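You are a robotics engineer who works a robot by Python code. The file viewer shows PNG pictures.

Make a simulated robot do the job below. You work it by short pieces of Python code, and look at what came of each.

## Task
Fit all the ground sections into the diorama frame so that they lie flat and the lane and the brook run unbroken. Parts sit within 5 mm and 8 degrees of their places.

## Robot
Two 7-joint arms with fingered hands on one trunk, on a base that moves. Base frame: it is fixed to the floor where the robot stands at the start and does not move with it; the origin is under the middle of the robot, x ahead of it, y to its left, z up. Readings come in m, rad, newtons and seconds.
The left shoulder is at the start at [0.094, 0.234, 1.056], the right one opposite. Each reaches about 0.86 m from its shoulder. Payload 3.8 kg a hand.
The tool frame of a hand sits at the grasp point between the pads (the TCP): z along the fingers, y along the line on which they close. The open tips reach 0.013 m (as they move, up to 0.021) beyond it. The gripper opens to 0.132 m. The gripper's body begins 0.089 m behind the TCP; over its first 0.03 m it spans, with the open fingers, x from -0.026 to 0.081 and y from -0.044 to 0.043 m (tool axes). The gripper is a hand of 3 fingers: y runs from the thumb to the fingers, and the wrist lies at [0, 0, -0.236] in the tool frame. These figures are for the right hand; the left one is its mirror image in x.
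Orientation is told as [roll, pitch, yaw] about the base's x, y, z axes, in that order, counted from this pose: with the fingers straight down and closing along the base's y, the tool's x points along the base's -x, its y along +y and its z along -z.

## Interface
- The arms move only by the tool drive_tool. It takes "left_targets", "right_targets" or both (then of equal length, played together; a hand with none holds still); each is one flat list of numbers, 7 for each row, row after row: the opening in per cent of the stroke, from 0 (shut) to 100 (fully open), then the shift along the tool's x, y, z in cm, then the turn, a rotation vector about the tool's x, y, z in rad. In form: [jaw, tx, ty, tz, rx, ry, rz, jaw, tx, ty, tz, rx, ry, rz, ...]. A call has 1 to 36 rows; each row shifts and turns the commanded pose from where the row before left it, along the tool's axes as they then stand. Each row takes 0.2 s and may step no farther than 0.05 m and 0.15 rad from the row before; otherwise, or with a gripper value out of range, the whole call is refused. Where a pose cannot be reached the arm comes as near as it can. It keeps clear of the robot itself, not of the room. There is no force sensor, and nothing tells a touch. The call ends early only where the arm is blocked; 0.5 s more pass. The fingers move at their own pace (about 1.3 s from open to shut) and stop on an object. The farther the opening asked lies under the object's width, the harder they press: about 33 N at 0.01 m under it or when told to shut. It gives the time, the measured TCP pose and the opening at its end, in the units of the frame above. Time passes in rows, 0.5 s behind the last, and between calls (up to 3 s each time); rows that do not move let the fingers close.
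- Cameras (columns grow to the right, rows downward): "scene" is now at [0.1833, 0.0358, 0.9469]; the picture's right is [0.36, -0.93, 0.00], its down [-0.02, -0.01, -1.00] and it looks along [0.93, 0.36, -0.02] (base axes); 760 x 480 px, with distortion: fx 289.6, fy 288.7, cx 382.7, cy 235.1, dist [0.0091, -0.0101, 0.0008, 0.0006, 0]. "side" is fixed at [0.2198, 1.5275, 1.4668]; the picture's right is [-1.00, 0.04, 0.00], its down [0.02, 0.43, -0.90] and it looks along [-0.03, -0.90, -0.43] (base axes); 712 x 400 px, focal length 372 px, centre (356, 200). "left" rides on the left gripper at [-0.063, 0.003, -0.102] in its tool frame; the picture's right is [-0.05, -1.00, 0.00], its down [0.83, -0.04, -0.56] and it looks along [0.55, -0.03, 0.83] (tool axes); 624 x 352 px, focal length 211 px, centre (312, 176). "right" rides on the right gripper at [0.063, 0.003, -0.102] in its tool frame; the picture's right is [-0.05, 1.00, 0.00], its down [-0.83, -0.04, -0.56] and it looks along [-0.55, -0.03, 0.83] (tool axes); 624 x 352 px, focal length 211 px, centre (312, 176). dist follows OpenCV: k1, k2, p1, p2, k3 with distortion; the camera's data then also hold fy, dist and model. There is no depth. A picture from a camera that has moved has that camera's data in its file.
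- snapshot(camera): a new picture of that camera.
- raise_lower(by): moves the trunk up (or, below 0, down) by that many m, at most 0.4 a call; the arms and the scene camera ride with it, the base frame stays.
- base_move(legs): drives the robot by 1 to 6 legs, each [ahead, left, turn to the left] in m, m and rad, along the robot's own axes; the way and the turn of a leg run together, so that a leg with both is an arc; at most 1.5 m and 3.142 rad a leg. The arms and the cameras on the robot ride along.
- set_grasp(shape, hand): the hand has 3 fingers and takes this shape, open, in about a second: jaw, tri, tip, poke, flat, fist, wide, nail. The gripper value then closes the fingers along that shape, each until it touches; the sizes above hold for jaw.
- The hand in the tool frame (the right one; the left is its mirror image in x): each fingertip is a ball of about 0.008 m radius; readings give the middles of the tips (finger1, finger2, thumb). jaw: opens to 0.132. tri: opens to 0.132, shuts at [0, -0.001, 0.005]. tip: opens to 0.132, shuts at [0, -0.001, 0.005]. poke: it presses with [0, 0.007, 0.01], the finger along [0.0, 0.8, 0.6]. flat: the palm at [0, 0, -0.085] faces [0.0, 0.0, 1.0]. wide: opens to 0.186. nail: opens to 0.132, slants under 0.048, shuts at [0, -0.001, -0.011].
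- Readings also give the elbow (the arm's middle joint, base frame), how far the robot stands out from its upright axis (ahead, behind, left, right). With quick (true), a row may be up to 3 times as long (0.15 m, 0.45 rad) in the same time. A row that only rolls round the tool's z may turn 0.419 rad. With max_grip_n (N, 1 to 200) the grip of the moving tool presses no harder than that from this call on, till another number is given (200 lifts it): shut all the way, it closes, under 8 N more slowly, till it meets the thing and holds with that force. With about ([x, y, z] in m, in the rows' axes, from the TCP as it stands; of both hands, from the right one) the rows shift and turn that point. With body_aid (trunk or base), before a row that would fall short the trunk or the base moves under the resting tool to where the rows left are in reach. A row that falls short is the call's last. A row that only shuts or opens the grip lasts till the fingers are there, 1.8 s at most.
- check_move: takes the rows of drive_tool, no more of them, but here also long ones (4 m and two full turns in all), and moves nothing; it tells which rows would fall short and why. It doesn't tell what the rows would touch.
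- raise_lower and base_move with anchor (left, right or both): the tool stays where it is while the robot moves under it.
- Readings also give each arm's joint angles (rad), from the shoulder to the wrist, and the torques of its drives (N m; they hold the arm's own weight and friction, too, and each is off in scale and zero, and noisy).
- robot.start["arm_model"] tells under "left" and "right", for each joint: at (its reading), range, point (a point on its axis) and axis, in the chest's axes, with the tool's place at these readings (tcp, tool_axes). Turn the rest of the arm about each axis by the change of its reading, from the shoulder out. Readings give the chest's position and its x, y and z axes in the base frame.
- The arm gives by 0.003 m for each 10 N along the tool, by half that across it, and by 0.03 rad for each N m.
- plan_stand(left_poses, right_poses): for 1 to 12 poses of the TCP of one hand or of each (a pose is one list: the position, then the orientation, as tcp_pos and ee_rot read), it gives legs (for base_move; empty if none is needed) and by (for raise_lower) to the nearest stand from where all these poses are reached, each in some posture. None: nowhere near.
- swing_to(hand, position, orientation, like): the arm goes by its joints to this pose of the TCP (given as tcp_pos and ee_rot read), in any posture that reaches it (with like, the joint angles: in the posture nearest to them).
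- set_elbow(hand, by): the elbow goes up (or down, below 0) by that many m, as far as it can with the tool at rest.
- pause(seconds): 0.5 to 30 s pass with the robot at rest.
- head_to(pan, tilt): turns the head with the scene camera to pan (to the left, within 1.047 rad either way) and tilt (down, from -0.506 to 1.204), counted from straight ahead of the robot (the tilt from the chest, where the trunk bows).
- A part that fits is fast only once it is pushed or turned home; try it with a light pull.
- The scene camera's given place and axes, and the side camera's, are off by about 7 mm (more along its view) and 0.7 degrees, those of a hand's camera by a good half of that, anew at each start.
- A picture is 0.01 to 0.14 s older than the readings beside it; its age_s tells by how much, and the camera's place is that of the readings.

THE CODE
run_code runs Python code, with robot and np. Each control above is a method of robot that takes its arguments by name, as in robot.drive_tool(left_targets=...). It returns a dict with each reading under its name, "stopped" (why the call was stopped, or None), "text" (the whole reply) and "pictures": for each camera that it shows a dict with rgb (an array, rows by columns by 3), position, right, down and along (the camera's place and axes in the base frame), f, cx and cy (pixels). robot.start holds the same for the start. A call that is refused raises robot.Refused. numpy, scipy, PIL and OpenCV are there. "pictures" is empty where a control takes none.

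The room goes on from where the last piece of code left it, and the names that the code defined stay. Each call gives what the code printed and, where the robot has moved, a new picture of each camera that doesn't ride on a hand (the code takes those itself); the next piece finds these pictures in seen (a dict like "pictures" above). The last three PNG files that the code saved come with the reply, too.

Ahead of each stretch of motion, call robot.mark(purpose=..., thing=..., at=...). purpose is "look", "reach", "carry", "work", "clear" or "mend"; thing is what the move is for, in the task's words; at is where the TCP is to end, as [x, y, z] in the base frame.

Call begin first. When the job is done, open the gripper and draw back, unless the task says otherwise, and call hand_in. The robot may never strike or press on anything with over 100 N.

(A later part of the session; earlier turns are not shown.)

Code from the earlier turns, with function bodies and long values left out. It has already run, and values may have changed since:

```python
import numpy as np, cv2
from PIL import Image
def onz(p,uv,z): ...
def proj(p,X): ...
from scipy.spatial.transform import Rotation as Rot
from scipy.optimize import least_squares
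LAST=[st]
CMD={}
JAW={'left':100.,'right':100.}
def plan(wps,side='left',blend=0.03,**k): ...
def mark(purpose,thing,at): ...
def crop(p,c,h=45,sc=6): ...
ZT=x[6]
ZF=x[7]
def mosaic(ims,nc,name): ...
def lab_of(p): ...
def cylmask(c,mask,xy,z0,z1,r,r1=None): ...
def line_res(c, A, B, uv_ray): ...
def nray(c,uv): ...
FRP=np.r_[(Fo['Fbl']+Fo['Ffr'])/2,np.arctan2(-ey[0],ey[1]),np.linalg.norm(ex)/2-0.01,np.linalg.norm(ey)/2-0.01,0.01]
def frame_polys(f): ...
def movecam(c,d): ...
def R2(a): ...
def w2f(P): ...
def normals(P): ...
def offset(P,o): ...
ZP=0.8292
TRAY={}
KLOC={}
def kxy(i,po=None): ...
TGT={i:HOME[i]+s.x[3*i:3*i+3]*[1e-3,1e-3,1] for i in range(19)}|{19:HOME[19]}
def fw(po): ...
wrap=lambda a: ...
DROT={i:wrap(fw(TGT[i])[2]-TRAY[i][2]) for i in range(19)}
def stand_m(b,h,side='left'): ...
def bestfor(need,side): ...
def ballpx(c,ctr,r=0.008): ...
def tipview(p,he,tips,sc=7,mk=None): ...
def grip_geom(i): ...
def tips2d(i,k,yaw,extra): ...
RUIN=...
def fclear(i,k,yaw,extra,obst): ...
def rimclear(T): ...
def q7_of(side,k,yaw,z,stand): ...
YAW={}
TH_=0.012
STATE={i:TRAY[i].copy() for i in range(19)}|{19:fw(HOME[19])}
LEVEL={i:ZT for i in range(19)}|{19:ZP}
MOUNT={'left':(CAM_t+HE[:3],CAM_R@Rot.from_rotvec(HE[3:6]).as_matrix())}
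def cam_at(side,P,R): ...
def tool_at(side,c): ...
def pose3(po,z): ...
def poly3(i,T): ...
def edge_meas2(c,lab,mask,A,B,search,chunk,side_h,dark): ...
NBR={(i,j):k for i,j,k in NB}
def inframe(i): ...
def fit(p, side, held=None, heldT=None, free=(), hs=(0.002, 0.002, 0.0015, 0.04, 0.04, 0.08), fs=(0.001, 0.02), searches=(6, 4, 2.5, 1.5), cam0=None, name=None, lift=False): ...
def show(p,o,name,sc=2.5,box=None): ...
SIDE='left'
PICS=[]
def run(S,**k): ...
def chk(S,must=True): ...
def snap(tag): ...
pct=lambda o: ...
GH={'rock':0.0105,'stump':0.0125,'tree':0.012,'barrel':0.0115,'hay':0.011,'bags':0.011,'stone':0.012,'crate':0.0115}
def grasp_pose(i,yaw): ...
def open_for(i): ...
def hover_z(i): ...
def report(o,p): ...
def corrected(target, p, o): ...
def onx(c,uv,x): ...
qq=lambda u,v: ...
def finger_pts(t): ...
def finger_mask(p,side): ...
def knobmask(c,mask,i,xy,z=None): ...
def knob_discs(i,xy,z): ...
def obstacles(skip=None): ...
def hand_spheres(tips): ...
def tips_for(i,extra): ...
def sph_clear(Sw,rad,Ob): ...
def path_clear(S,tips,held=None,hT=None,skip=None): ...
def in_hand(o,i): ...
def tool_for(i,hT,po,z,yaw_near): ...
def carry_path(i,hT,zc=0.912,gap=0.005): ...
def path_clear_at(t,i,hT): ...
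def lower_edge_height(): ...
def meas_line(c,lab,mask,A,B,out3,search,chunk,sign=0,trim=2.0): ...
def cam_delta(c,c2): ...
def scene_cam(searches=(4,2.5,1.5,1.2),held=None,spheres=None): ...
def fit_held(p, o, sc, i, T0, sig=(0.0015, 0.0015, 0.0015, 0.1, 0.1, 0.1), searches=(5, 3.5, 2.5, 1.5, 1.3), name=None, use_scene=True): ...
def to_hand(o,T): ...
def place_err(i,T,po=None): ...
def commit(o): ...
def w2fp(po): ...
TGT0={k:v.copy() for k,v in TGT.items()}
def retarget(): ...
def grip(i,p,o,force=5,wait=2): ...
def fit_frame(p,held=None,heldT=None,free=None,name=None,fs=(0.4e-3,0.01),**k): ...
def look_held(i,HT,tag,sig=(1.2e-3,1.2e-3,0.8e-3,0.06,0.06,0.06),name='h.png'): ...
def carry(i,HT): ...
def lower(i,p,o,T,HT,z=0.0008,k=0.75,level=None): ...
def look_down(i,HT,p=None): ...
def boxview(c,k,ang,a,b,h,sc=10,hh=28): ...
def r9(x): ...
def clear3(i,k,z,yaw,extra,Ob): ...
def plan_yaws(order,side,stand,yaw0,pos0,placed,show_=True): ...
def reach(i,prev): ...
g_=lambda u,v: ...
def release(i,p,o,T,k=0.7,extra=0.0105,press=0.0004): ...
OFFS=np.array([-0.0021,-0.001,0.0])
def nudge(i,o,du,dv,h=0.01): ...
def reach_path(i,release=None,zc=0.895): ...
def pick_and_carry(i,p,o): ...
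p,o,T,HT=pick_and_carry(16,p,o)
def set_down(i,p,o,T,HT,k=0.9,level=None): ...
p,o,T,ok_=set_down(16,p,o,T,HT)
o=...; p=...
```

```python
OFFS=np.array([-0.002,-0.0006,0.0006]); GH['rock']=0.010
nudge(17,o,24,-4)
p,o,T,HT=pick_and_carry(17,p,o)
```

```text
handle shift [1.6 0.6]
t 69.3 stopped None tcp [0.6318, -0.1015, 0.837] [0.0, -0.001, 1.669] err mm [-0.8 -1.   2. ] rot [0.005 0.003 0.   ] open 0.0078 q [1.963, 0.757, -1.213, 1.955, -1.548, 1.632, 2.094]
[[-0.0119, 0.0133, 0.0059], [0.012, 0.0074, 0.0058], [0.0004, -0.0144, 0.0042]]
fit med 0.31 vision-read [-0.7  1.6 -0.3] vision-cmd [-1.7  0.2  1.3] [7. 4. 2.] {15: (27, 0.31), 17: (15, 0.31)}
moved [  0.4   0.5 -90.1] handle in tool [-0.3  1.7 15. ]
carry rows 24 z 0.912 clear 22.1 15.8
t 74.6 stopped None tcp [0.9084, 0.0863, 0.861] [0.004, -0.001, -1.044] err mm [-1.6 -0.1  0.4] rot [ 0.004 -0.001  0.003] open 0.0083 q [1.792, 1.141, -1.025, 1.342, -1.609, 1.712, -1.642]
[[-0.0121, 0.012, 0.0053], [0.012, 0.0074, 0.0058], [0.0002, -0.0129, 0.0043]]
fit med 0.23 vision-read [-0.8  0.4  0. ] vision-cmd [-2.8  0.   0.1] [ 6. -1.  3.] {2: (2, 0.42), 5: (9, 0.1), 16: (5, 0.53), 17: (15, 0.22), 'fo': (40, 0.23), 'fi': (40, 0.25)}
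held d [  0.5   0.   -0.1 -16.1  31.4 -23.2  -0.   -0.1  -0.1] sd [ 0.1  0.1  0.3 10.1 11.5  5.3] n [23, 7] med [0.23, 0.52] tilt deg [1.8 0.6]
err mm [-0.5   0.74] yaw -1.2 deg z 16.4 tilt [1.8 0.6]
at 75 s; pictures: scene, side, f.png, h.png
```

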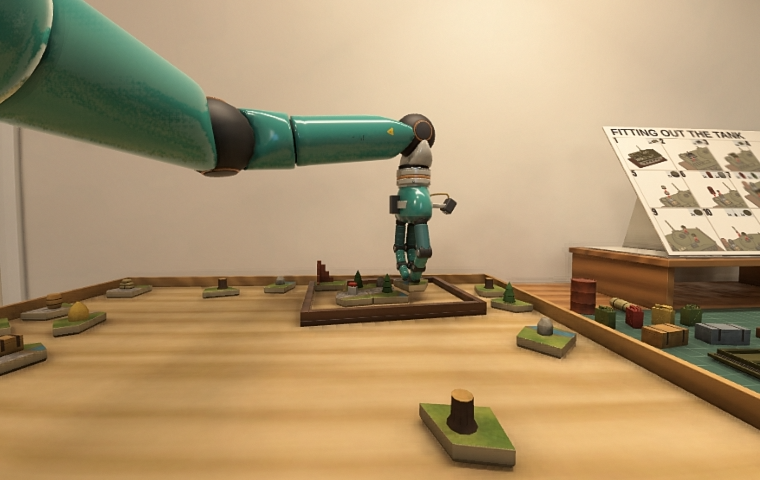

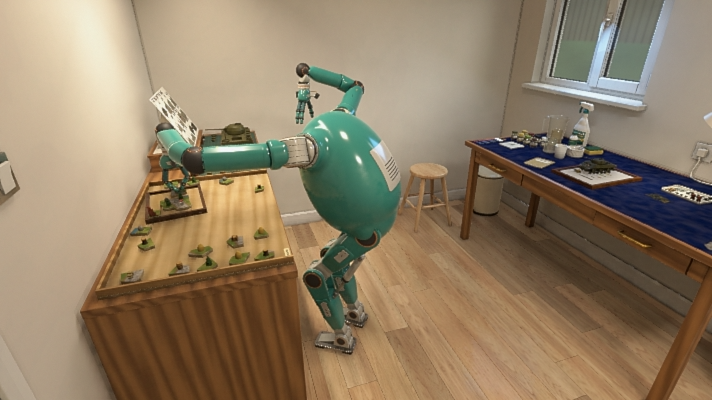

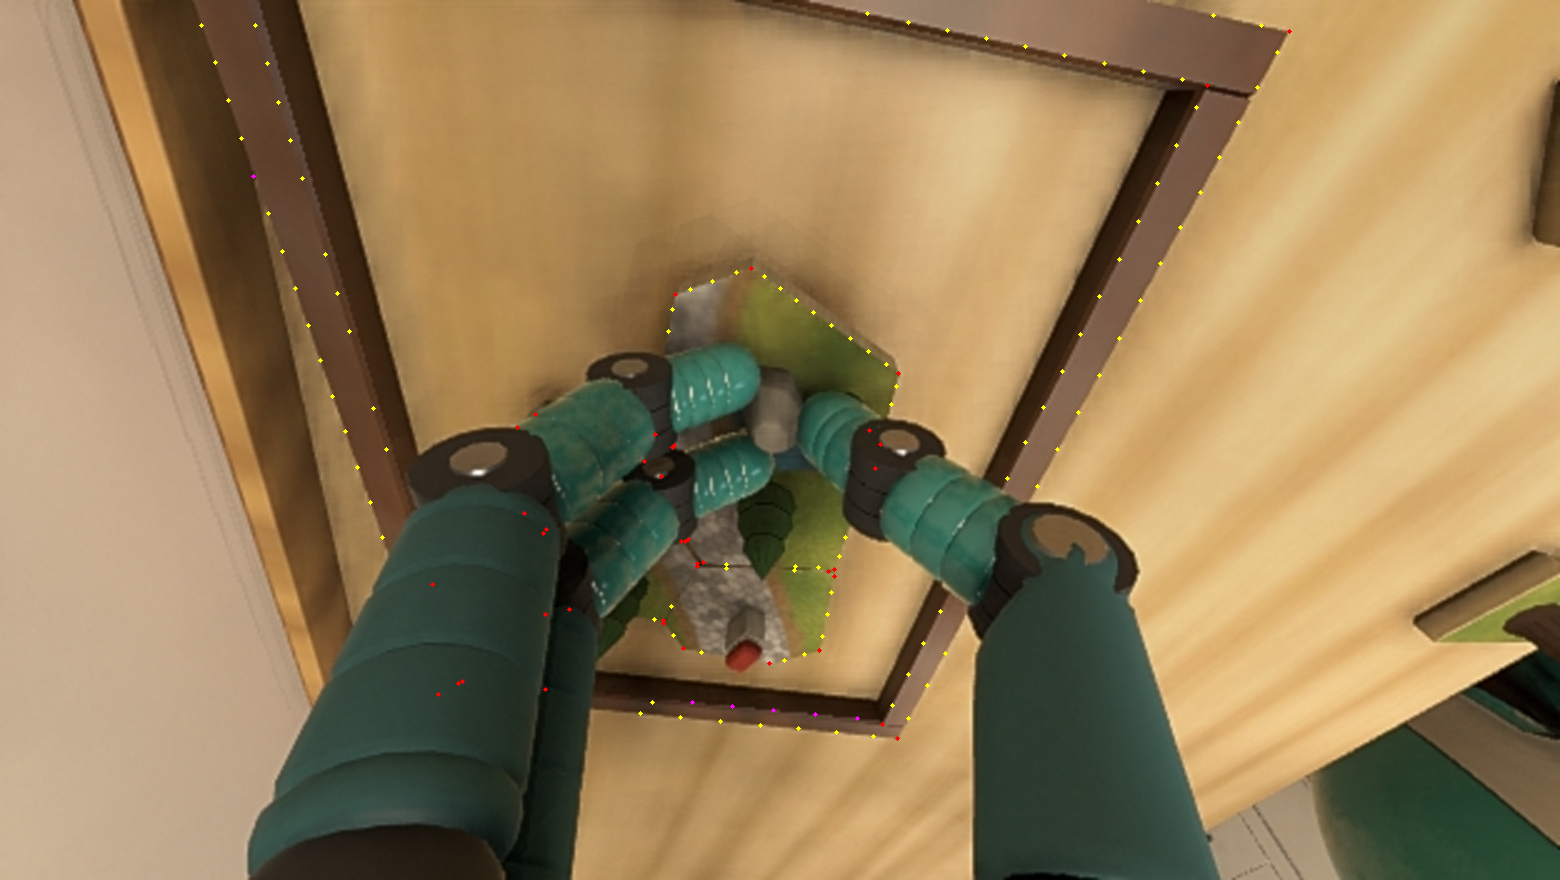

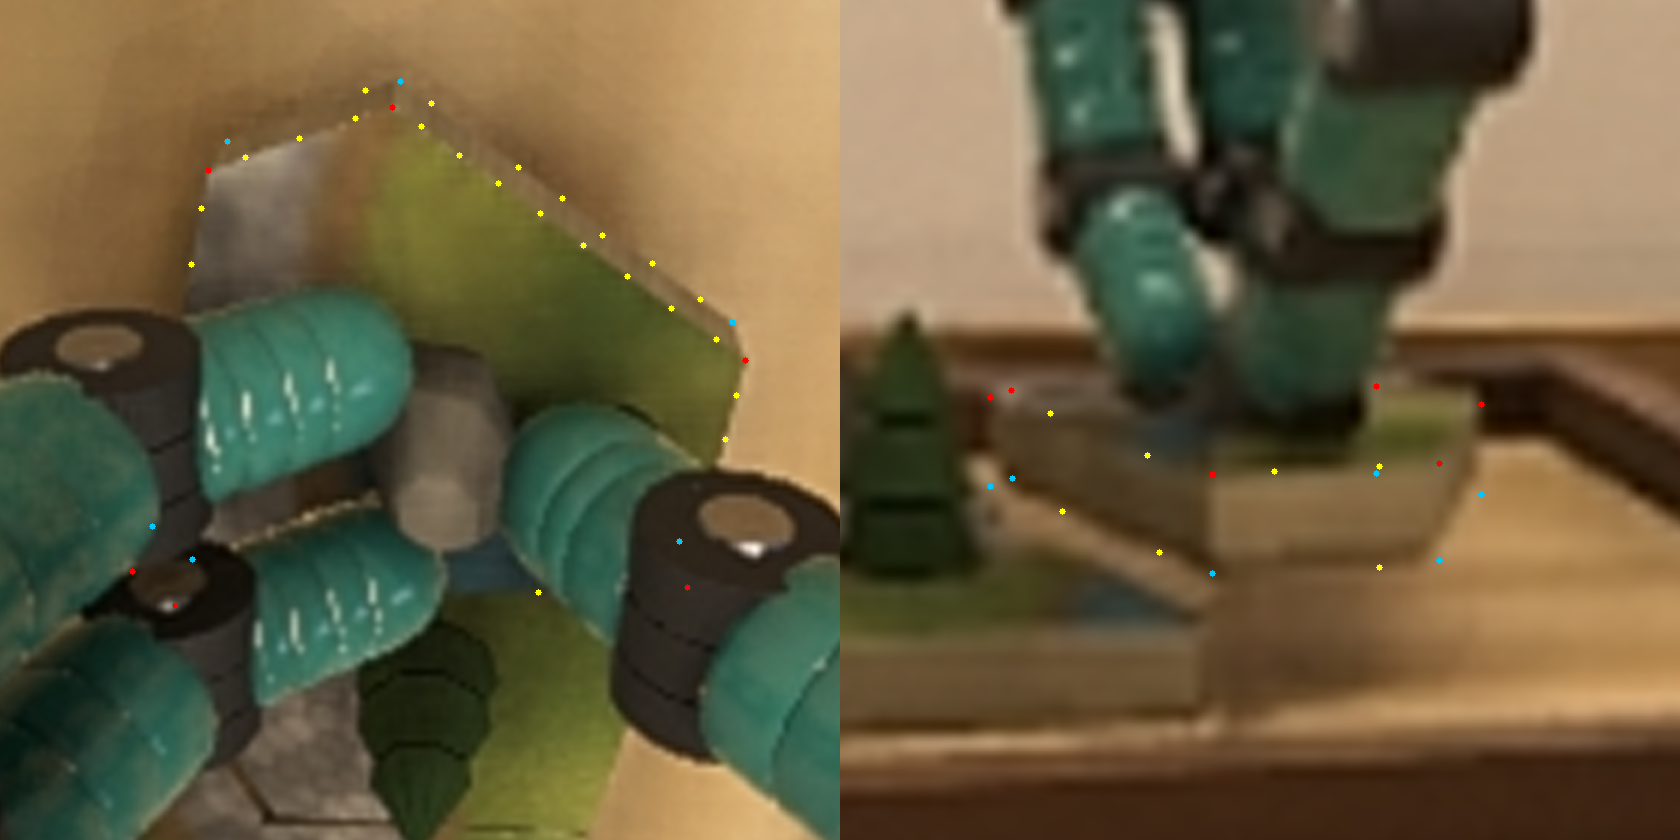

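```python
p,o,T,ok_=set_down(17,p,o,T,HT)
if ok_: i=0; p,o=reach(0,17)
```

```text
tightest seams [((5, 13), [0.3, 0.6]), ((13, 19), [0.3, 0.4]), ((2, 11), [0.4, 1.0]), ((2, 4), [0.4, 1.8])]
t 75.7 stopped None tcp [0.9089, 0.0855, 0.8439] [0.029, -0.01, -1.028] err mm [-1.3 -0.2 -1. ] rot [-0.002  0.003 -0.003] open 0.0083 q [1.766, 1.143, -1.033, 1.374, -1.641, 1.674, -1.606]
[[-0.0121, 0.012, 0.0053], [0.012, 0.0074, 0.0058], [0.0002, -0.0129, 0.0043]]
fit med 0.26 vision-read [-1.  -0.2  0.4] vision-cmd [-1.7 -1.   0.3] [ 1.  7. -3.] {2: (2, 0.81), 5: (11, 0.41), 16: (7, 0.62), 17: (15, 0.17), 'fo': (39, 0.32), 'fi': (39, 0.22)}
in hand [-0.  -0.   0.   2.9  1.4 -0.3] err mm [ 0.36 -1.42] yaw -0.3 deg z 1.0 tilt [0.6 0.3] others {5: [0.3, -0.2, 0.1], 16: [0.4, -0.2, 6.4]}
t 77.2 stopped None tcp [0.91, 0.0861, 0.8445] [0.032, -0.01, -1.026] err mm [ 0.5 -0.4  1. ] rot [-0.     0.001 -0.001] open 0.0186 q [1.763, 1.147, -1.033, 1.377, -1.641, 1.672, -1.606]
[[-0.0121, 0.0171, 0.0064], [0.0118, 0.017, 0.0052], [0.0007, -0.018, 0.004]]
fit med 0.13 vision-read [-0.6 -0.9  0.7] vision-cmd [-0.3 -1.8  1.8] [ 1.  2. -1.] {2: (3, 0.06), 5: (10, 0.29), 16: (10, 0.33), 17: (14, 0.31), 'fo': (25, 0.12), 'fi': (43, 0.07)}
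rest err mm [ 1.19 -1.57] yaw -0.6 deg z 0.0 tilt [0. 0.]
tightest seams [((4, 16), [0.7, -0.1]), ((3, 17), [-0.0, 0.1]), ((3, -4), [0.0, -0.0]), ((7, 17), [0.1, 0.5])]
reach rows 10 z 0.895 clear 6.9
t 79.7 stopped None tcp [0.9361, 0.3624, 0.863] [0.0, 0.001, -0.233] err mm [-0.4 -0.1  1.3] rot [ 0.     0.001 -0.002] open 0.0272 q [1.573, 1.59, -1.004, 1.164, -1.466, 1.618, -1.447]
fit med 0.75 vision-read [-2.4 -1.  -1. ] vision-cmd [-3.1 -0.9 -0.4] [ 3.  7. -1.] {2: (22, 1.93), 4: (6, 0.39), 19: (15, 1.39), 5: (18, 1.5), 16: (6, 3.46), 0: (20, 0.52), 3: (12, 1.28), 7: (7, 0.88), 'fo': (29, 0.51), 'fi': (26, 0.42)}
section off by [ 0.2 -0.4 -3.8]
at 80 s; pictures: scene, side, r.png, f.png, k.png
```

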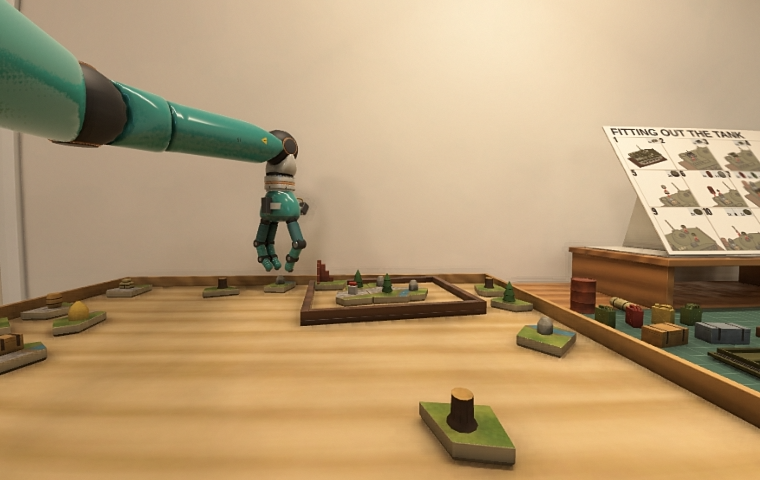

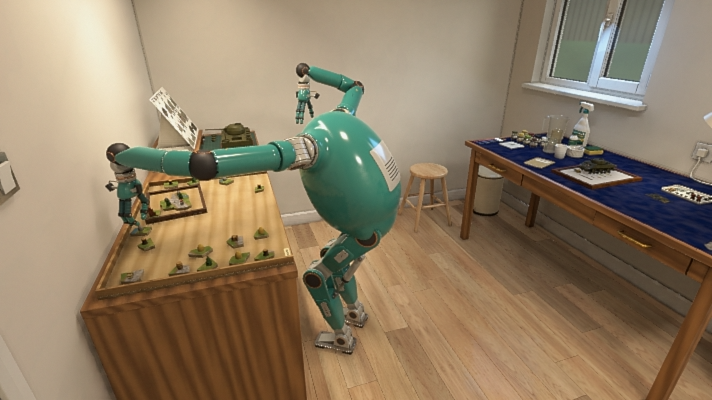

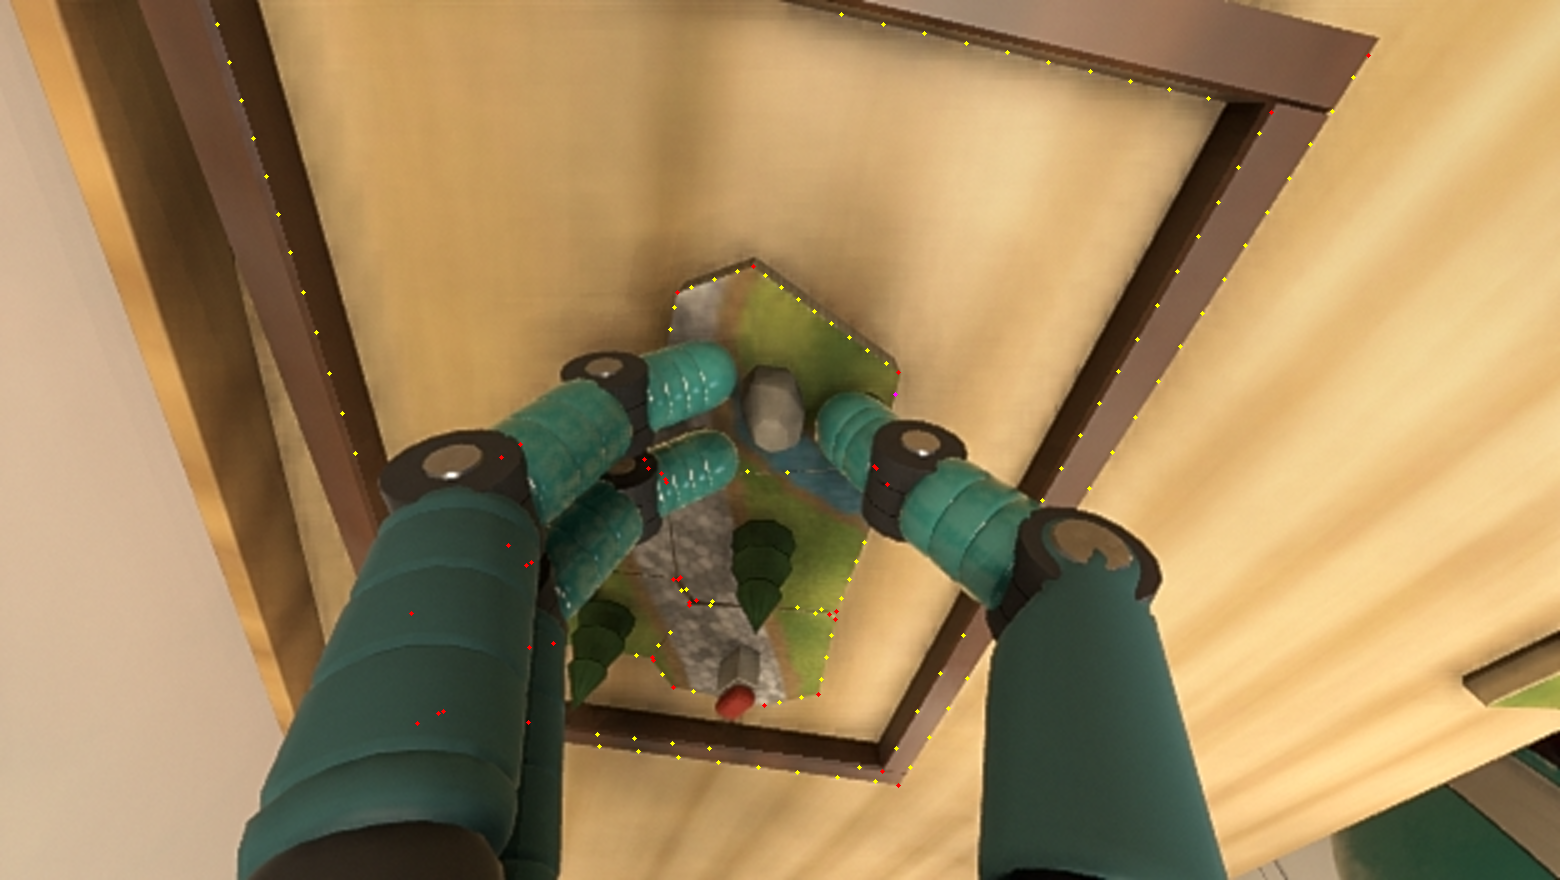

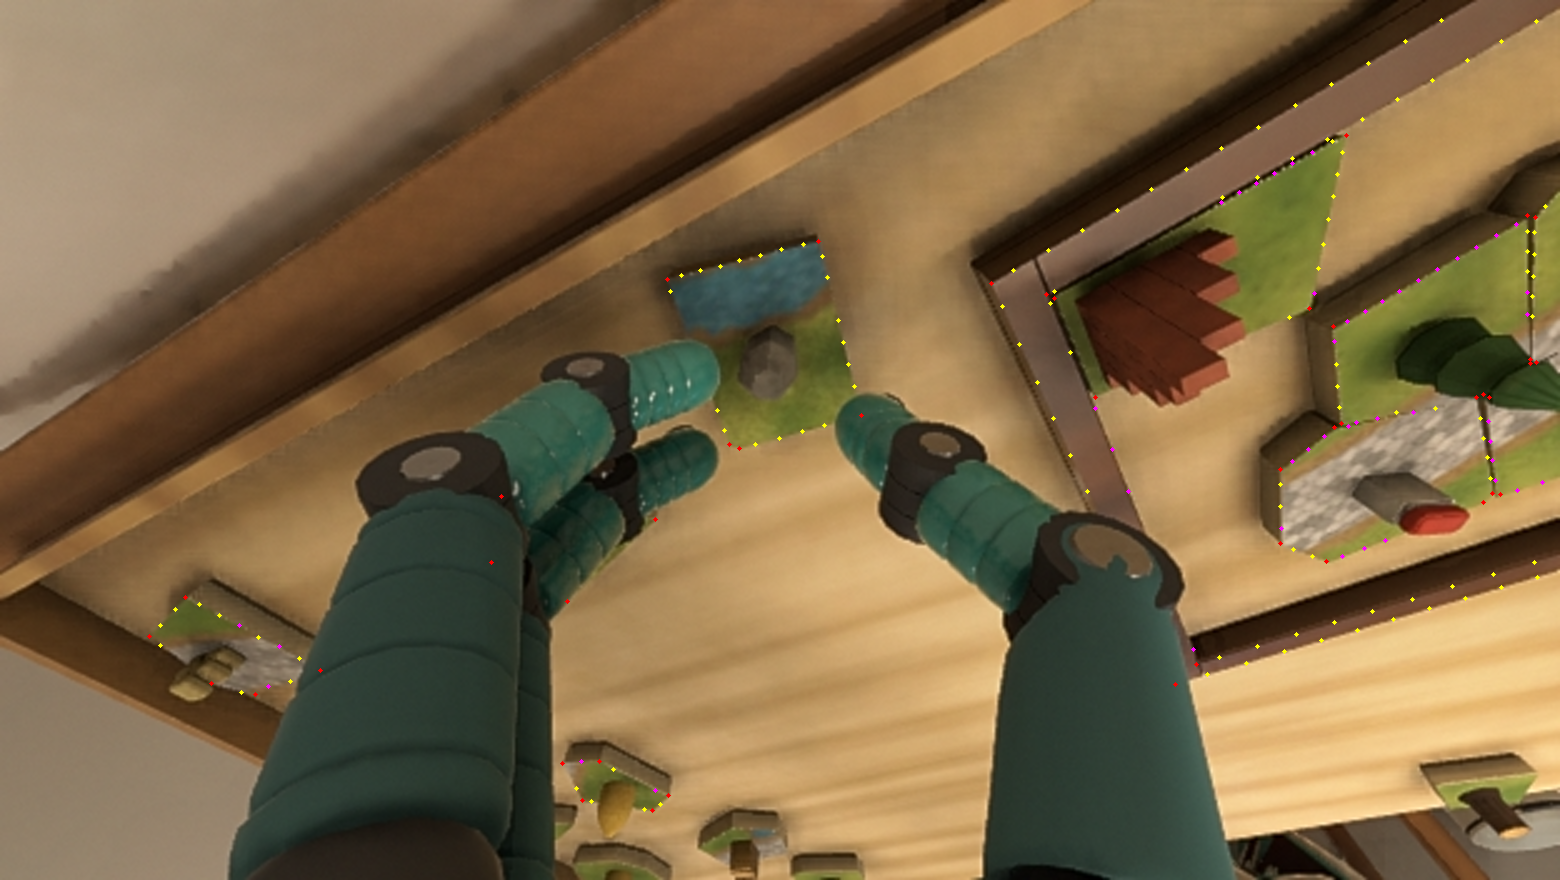

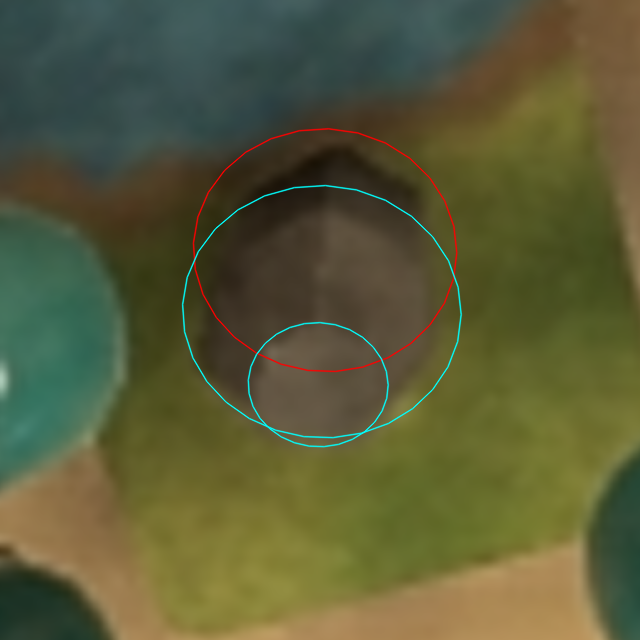

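```python
ZFL=0.8166
def clipseg(c,A,B):
    za,zb=(A-c['position'])@c['along'],(B-c['position'])@c['along']
    if max(za,zb)<0.045: return None
    if min(za,zb)<0.04: X=A+(B-A)*(0.04-za)/(zb-za); A,B=(X,B) if za<zb else (A,X)
    return A,B
def fit(p,side,held=None,heldT=None,free=(),hs=(2e-3,2e-3,1.5e-3,0.04,0.04,0.08),fs=(1e-3,0.02),searches=(6,4,2.5,1.5),cam0=None,name=None,lift=False,cs=(1.2e-3,4e-3)):
    lab=lab_of(p); fm=finger_mask(p,side); c0=cam0 or cam_at(side,*p.get('guess',p['tool'])); free=[i for i in free if i!=held]
    stat=[i for i in STATE if i!=held and np.linalg.norm(STATE[i][:2]-c0['position'][:2])<0.36]
    nf=6 if lift else 3; x=np.zeros(12+nf*len(free)); fo,fi=frame_polys(FRP)
    sig=np.r_[[cs[0]]*3,[cs[1]]*3,hs,np.tile([fs[0],fs[0],fs[1]]+([2e-3,.05,.05] if lift else []),len(free))]
    FV={'fo':np.c_[fo,np.full(4,ZF)],'fi':np.c_[fi,np.full(4,ZF)],'fb':np.c_[fi,np.full(4,ZFL)]}
    T0s={i:pose3(STATE[i],LEVEL[i]) for i in stat}; V0s={i:poly3(i,T) for i,T in T0s.items()}
    def build(x):
        c=movecam(c0,x[:6]); Ts=dict(T0s); Vs=dict(V0s)
        for k,i in enumerate(free):
            d=x[12+nf*k:12+nf*k+nf]; T=pose3(STATE[i]+d[:3],LEVEL[i])
            Ts[i]=(T[0]+[0,0,d[3]],Rot.from_rotvec([d[4],d[5],0]).as_matrix()@T[1]) if lift else T; Vs[i]=poly3(i,Ts[i])
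        hT=None
        if held is not None:
            P,R=tool_at(side,c); hT=(heldT[0]+x[6:9],Rot.from_rotvec(x[9:12]).as_matrix()@heldT[1]); Ts[held]=(P+R@hT[0],R@hT[1]); Vs[held]=poly3(held,Ts[held])
        return c,Ts,Vs|FV,hT
    def hull(m,c,X):
        if ((X-c['position'])@c['along']).min()>0.02: cv2.fillConvexPoly(m,cv2.convexHull(np.round(np.clip(proj(c,X),-5000,5000)).astype(np.int32)),1)
    for s_ in searches:
        c,Ts,Vs,hT=build(x); m=fm.copy()
        for i,T in Ts.items():
            if i<19: knobmask(c,m,i,(T[0]+T[1]@np.r_[KLOC[i],0])[:2],T[0][2])
        for q,h in RUIN: cylmask(c,m,q,ZP,ZP+h,0.0075)
        ms=m.copy(); low=False
        if held is not None:
            zh=Ts[held][0][2]; low=abs(zh-ZP)<0.0025 and np.abs(w2f(Ts[held][0][:2])/FRP[3:5]).max()<1
            bot=Vs[held].copy(); bot[:,2]=np.maximum(bot[:,2]-TH_,ZP if zh>ZP-0.002 else 0)
            if not low: hull(ms,c,np.r_[Vs[held],bot])
        mb=ms.copy()
        for i in Ts:
            if (i==held and low) or (i!=held and inframe(i)): V=np.c_[offset(Vs[i][:,:2],0.003),Vs[i][:,2]]; hull(mb,c,np.r_[V,V-[0,0,TH_]])
        keys=[];Wt=[];UV=[]
        inf_=lambda k:(k<0) or (k==held and low) or (k!=held and k in STATE and inframe(k))
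        for i,V in Vs.items():
            n2=normals(V[:,:2])
            for j in range(len(V)):
                A,B=V[j],V[(j+1)%len(V)]
                if isinstance(i,str):
                    sg_=clipseg(c,A,B)
                    if sg_ is None: continue
                    A,B=sg_; n3=np.r_[n2[j],0]; fac=(c['position']-A)@n3; wid=0.0125*fac/(c['position'][2]-ZFL)
                    if i=='fb':
                        if wid<0.0005: continue
                        ml=meas_line(c,lab,mb,A,B,n3,s_,16,1); wt=0.8
                    elif wid>0.003: ml=meas_line(c,lab,ms,A,B,n3,s_,16,-1); wt=0.35
                    elif wid>-0.0003: continue
                    else: ml=meas_line(c,lab,mb if i=='fi' else ms,A,B,n3,s_,16,1); wt=1
                    ml=[(uv,w*wt) for uv,w in ml]
                else:
                    dark=((i==held and low) or (i!=held and inframe(i))) and inf_(NBR[i,j])
                    ml=edge_meas2(c,lab,m if i==held else ms,A,B,s_,9,0.012,dark)
                for uv,w in ml: keys.append((i,j)); UV.append(uv); Wt.append(w)
        UV=np.array(UV); NR=nray(c,UV); Wt=np.array(Wt)
        ks=list(Vs); off=dict(zip(ks,np.r_[0,np.cumsum([len(Vs[k]) for k in ks])])); ia=np.array([off[i]+j for i,j in keys]); ib=np.array([off[i]+(j+1)%len(Vs[i]) for i,j in keys])
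        def res(x):
            c,_,Vs,_=build(x); V=np.concatenate([Vs[k] for k in ks]); return np.r_[line_res(c,V[ia],V[ib],NR)*Wt/0.25,x/sig]
        r0=res(x); J=np.stack([(res(x+1e-6*np.eye(len(x))[k])-r0)/1e-6 for k in range(len(x))],1); nm=len(Wt); dx=np.zeros(len(x))
        for sc_ in(max(1.5,2*s_),)*2+(max(1.5,s_),)*2+(1.5,)*4:
            r=r0+J@dx; w=np.ones(len(r)); w[:nm]=1/(1+(r[:nm]/sc_)**2); Hh=J.T@(J*w[:,None]); dx=-np.linalg.solve(Hh,J.T@(w*r0))
        x=x+dx
    r=res(x)[:nm]; c,Ts,Vs,hT=build(x); sd_=np.sqrt(np.diag(np.linalg.inv(Hh))); P,R=tool_at(side,c)
    st_={i:(int(sum(k[0]==i for k in keys)),float(np.round(np.median(np.abs(r[[k[0]==i for k in keys]])),2))) for i in Vs if any(k[0]==i for k in keys)}
    out=dict(cam=c,P=P,R=R,Ts=Ts,hT=hT,x=x,sd=sd_,stats=st_,med=float(np.median(np.abs(r))),free=free,nf=nf,Vs=Vs,mask=m,UV=UV,r=r,keys=keys,Wt=Wt,NR=NR); p['fit']=out
    if name: show(p,out,name)
    return out
PN={p_['tag']:p_ for p_ in PICS}
# frame dimensions from the close views
keepS,keepL=dict(STATE),dict(LEVEL); OB=[]
for tag,pl in(('rel4',[4]),('rel2',[4,2]),('rel5',[4,2,5]),('pick16',[4,2,5]),('rel16',[4,2,5,16]),('rel17',[4,2,5,16,17]),('pick0',[4,2,5,16,17])):
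    for j in(4,2,5,16,17): LEVEL[j]=ZP if j in pl else ZT; STATE[j]=keepS[j] if j in pl else TRAY[j]
    oo=fit_frame(PN[tag],fs=(1.5e-3,0.03)); OB.append((PN[tag],oo)); report(oo,PN[tag])
    print('   ',{j:((w2fp(STATE[j]+oo['x'][12+3*k:15+3*k])-TGT0[j])*[1e3,1e3,57.3]).round(1).tolist() for k,j in enumerate(oo['free'])})
STATE.update(keepS);LEVEL.update(keepL)
def frame_res(x,ret=False):
    f=FRP.copy(); f[3:6]+=x[:3]; fo,fi=frame_polys(f); FV={'fo':np.c_[fo,np.full(4,ZF)],'fi':np.c_[fi,np.full(4,ZF)],'fb':np.c_[frame_polys(f+np.r_[0,0,0,x[4],x[4],0])[1],np.full(4,ZFL+x[3])]}; out=[]
    for n,(pp,oo) in enumerate(OB):
        c=movecam(oo['cam'],x[5+6*n:11+6*n]); k=[a for a,kk in enumerate(oo['keys']) if isinstance(kk[0],str)]
        A=np.array([FV[oo['keys'][a][0]][oo['keys'][a][1]] for a in k]);B=np.array([FV[oo['keys'][a][0]][(oo['keys'][a][1]+1)%4] for a in k])
        out.append(line_res(c,A,B,oo['NR'][k])*oo['Wt'][k]/0.25)
    return np.r_[np.concatenate(out),x[5:]/np.tile([1e-3]*3+[4e-3]*3,len(OB)),(x[0]+x[1])/2e-4]
s=least_squares(frame_res,np.zeros(5+6*len(OB)),loss='soft_l1',x_scale=1e-3); print((s.x[:5]*1e3).round(2),np.median(np.abs(frame_res(s.x*0))),np.median(np.abs(s.fun)))
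show(*OB[5],'f.png')
```

```text
fit med 0.37 vision-read [-0.2  0.3 -0.1] vision-cmd [-1.5 -1.   0.4] [0. 3. 1.] {4: (15, 0.32), 19: (17, 0.57), 'fo': (33, 0.54), 'fi': (51, 0.23), 'fb': (26, 1.34)}
    {4: [-0.0, -0.5, -0.2]}
fit med 0.34 vision-read [-1.5 -0.2 -0.7] vision-cmd [-2.1 -1.   0.1] [-4.  7.  0.] {4: (35, 0.32), 19: (10, 0.92), 2: (13, 0.18), 'fo': (34, 0.47), 'fi': (21, 0.05), 'fb': (21, 2.57)}
    {4: [-0.5, -0.1, 0.1], 2: [0.4, 0.1, 0.8]}
fit med 0.59 vision-read [-2.   0.5 -0.6] vision-cmd [-2.8 -0.2 -0.1] [-0. -1.  1.] {4: (8, 0.65), 19: (24, 1.16), 2: (14, 0.53), 5: (19, 0.24), 'fo': (30, 0.27), 'fi': (21, 0.65), 'fb': (43, 0.76)}
    {4: [-0.9, -0.2, -0.5], 2: [-0.1, 0.1, 1.7], 5: [0.6, 0.1, 1.7]}
fit med 0.36 vision-read [-1.4  2.1  1.6] vision-cmd [-3.5 -0.1  1.6] [-2.  9. -2.] {4: (13, 0.55), 2: (5, 0.25), 5: (15, 0.26), 'fo': (21, 0.34), 'fi': (25, 0.33), 'fb': (10, 0.41)}
    {4: [-0.8, 0.1, -0.0], 2: [-0.4, 0.5, 1.4], 5: [0.8, -0.0, 1.9]}
fit med 0.34 vision-read [-0.6  0.5 -0. ] vision-cmd [-1.7 -0.8  0.6] [-1.  6.  1.] {4: (30, 0.33), 2: (23, 0.27), 5: (15, 0.2), 16: (15, 0.43), 'fo': (40, 0.47), 'fi': (41, 0.12), 'fb': (38, 1.11)}
    {4: [-0.3, 0.0, -0.1], 2: [0.5, 0.1, 1.6], 5: [0.7, -0.1, 1.5], 16: [-0.1, -1.0, 0.3]}
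fit med 0.39 vision-read [-1.6 -0.  -0.3] vision-cmd [-1.3 -0.8  0.8] [-0.  6. -2.] {2: (3, 0.21), 5: (10, 0.32), 16: (10, 0.27), 17: (15, 0.56), 'fo': (34, 0.56), 'fi': (29, 0.28), 'fb': (44, 0.5)}
    {4: [-0.4, -0.2, -0.2], 2: [0.7, -0.9, 1.0], 5: [1.0, -0.6, 1.8], 16: [0.2, -1.7, 0.8], 17: [0.6, -1.3, -0.6]}
fit med 0.38 vision-read [-2.1 -0.1  0.6] vision-cmd [-2.9  0.   1.2] [ 7.  4. -1.] {4: (6, 0.29), 19: (16, 1.49), 2: (21, 0.25), 5: (18, 0.37), 16: (6, 0.16), 'fo': (24, 0.38), 'fi': (17, 0.26), 'fb': (10, 3.72)}
    {4: [-0.6, -0.1, -0.1], 2: [0.0, 0.1, 1.2], 5: [0.4, 0.1, 2.2], 16: [-0.3, -0.7, 0.8], 17: [1.4, -2.3, -0.4]}
[-0.01  0.06 -0.06  1.46 -1.3 ] 0.3528609228785453 0.21035957008240813
at 80 s; pictures: f.png
```

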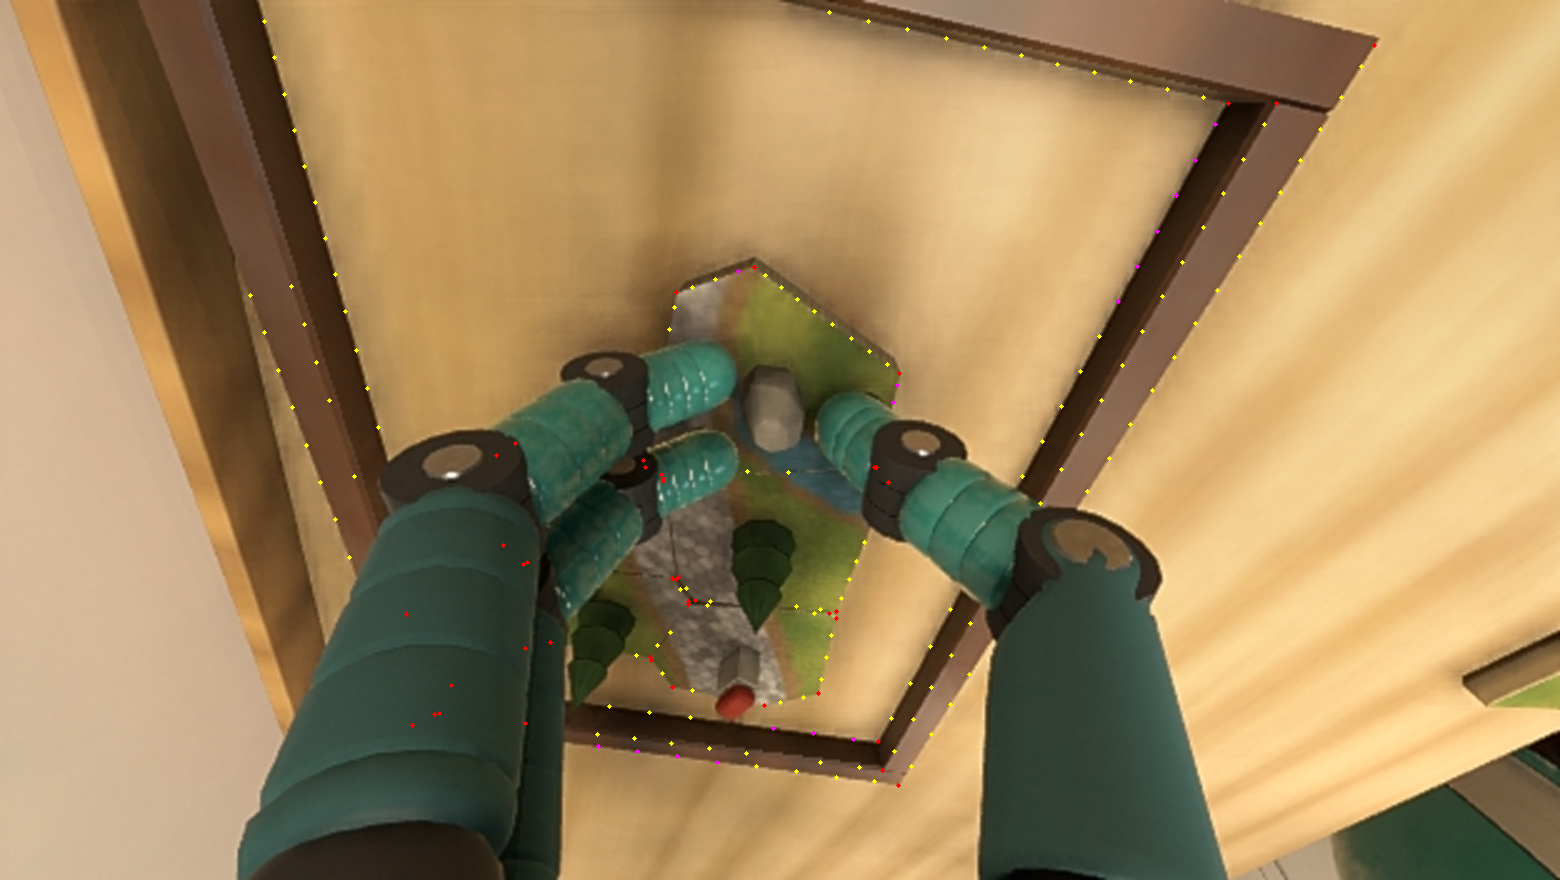

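```python
def gam(im,g=0.6): return (255*(im/255.)**g).astype(np.uint8)
ims=[crop(PN['rel17'],(505,42),30,9),crop(PN['rel5'],(160,35),30,9),crop(PN['rel5'],(490,28),30,9),crop(PN['pick0'],(420,118),30,9),crop(PN['pick0'],(530,58),30,9),crop(PN['hover4'],(535,75),30,9)]
mosaic([gam(a) for a in ims],3,'z.png')
```

```text
at 80 s; pictures: z.png
```

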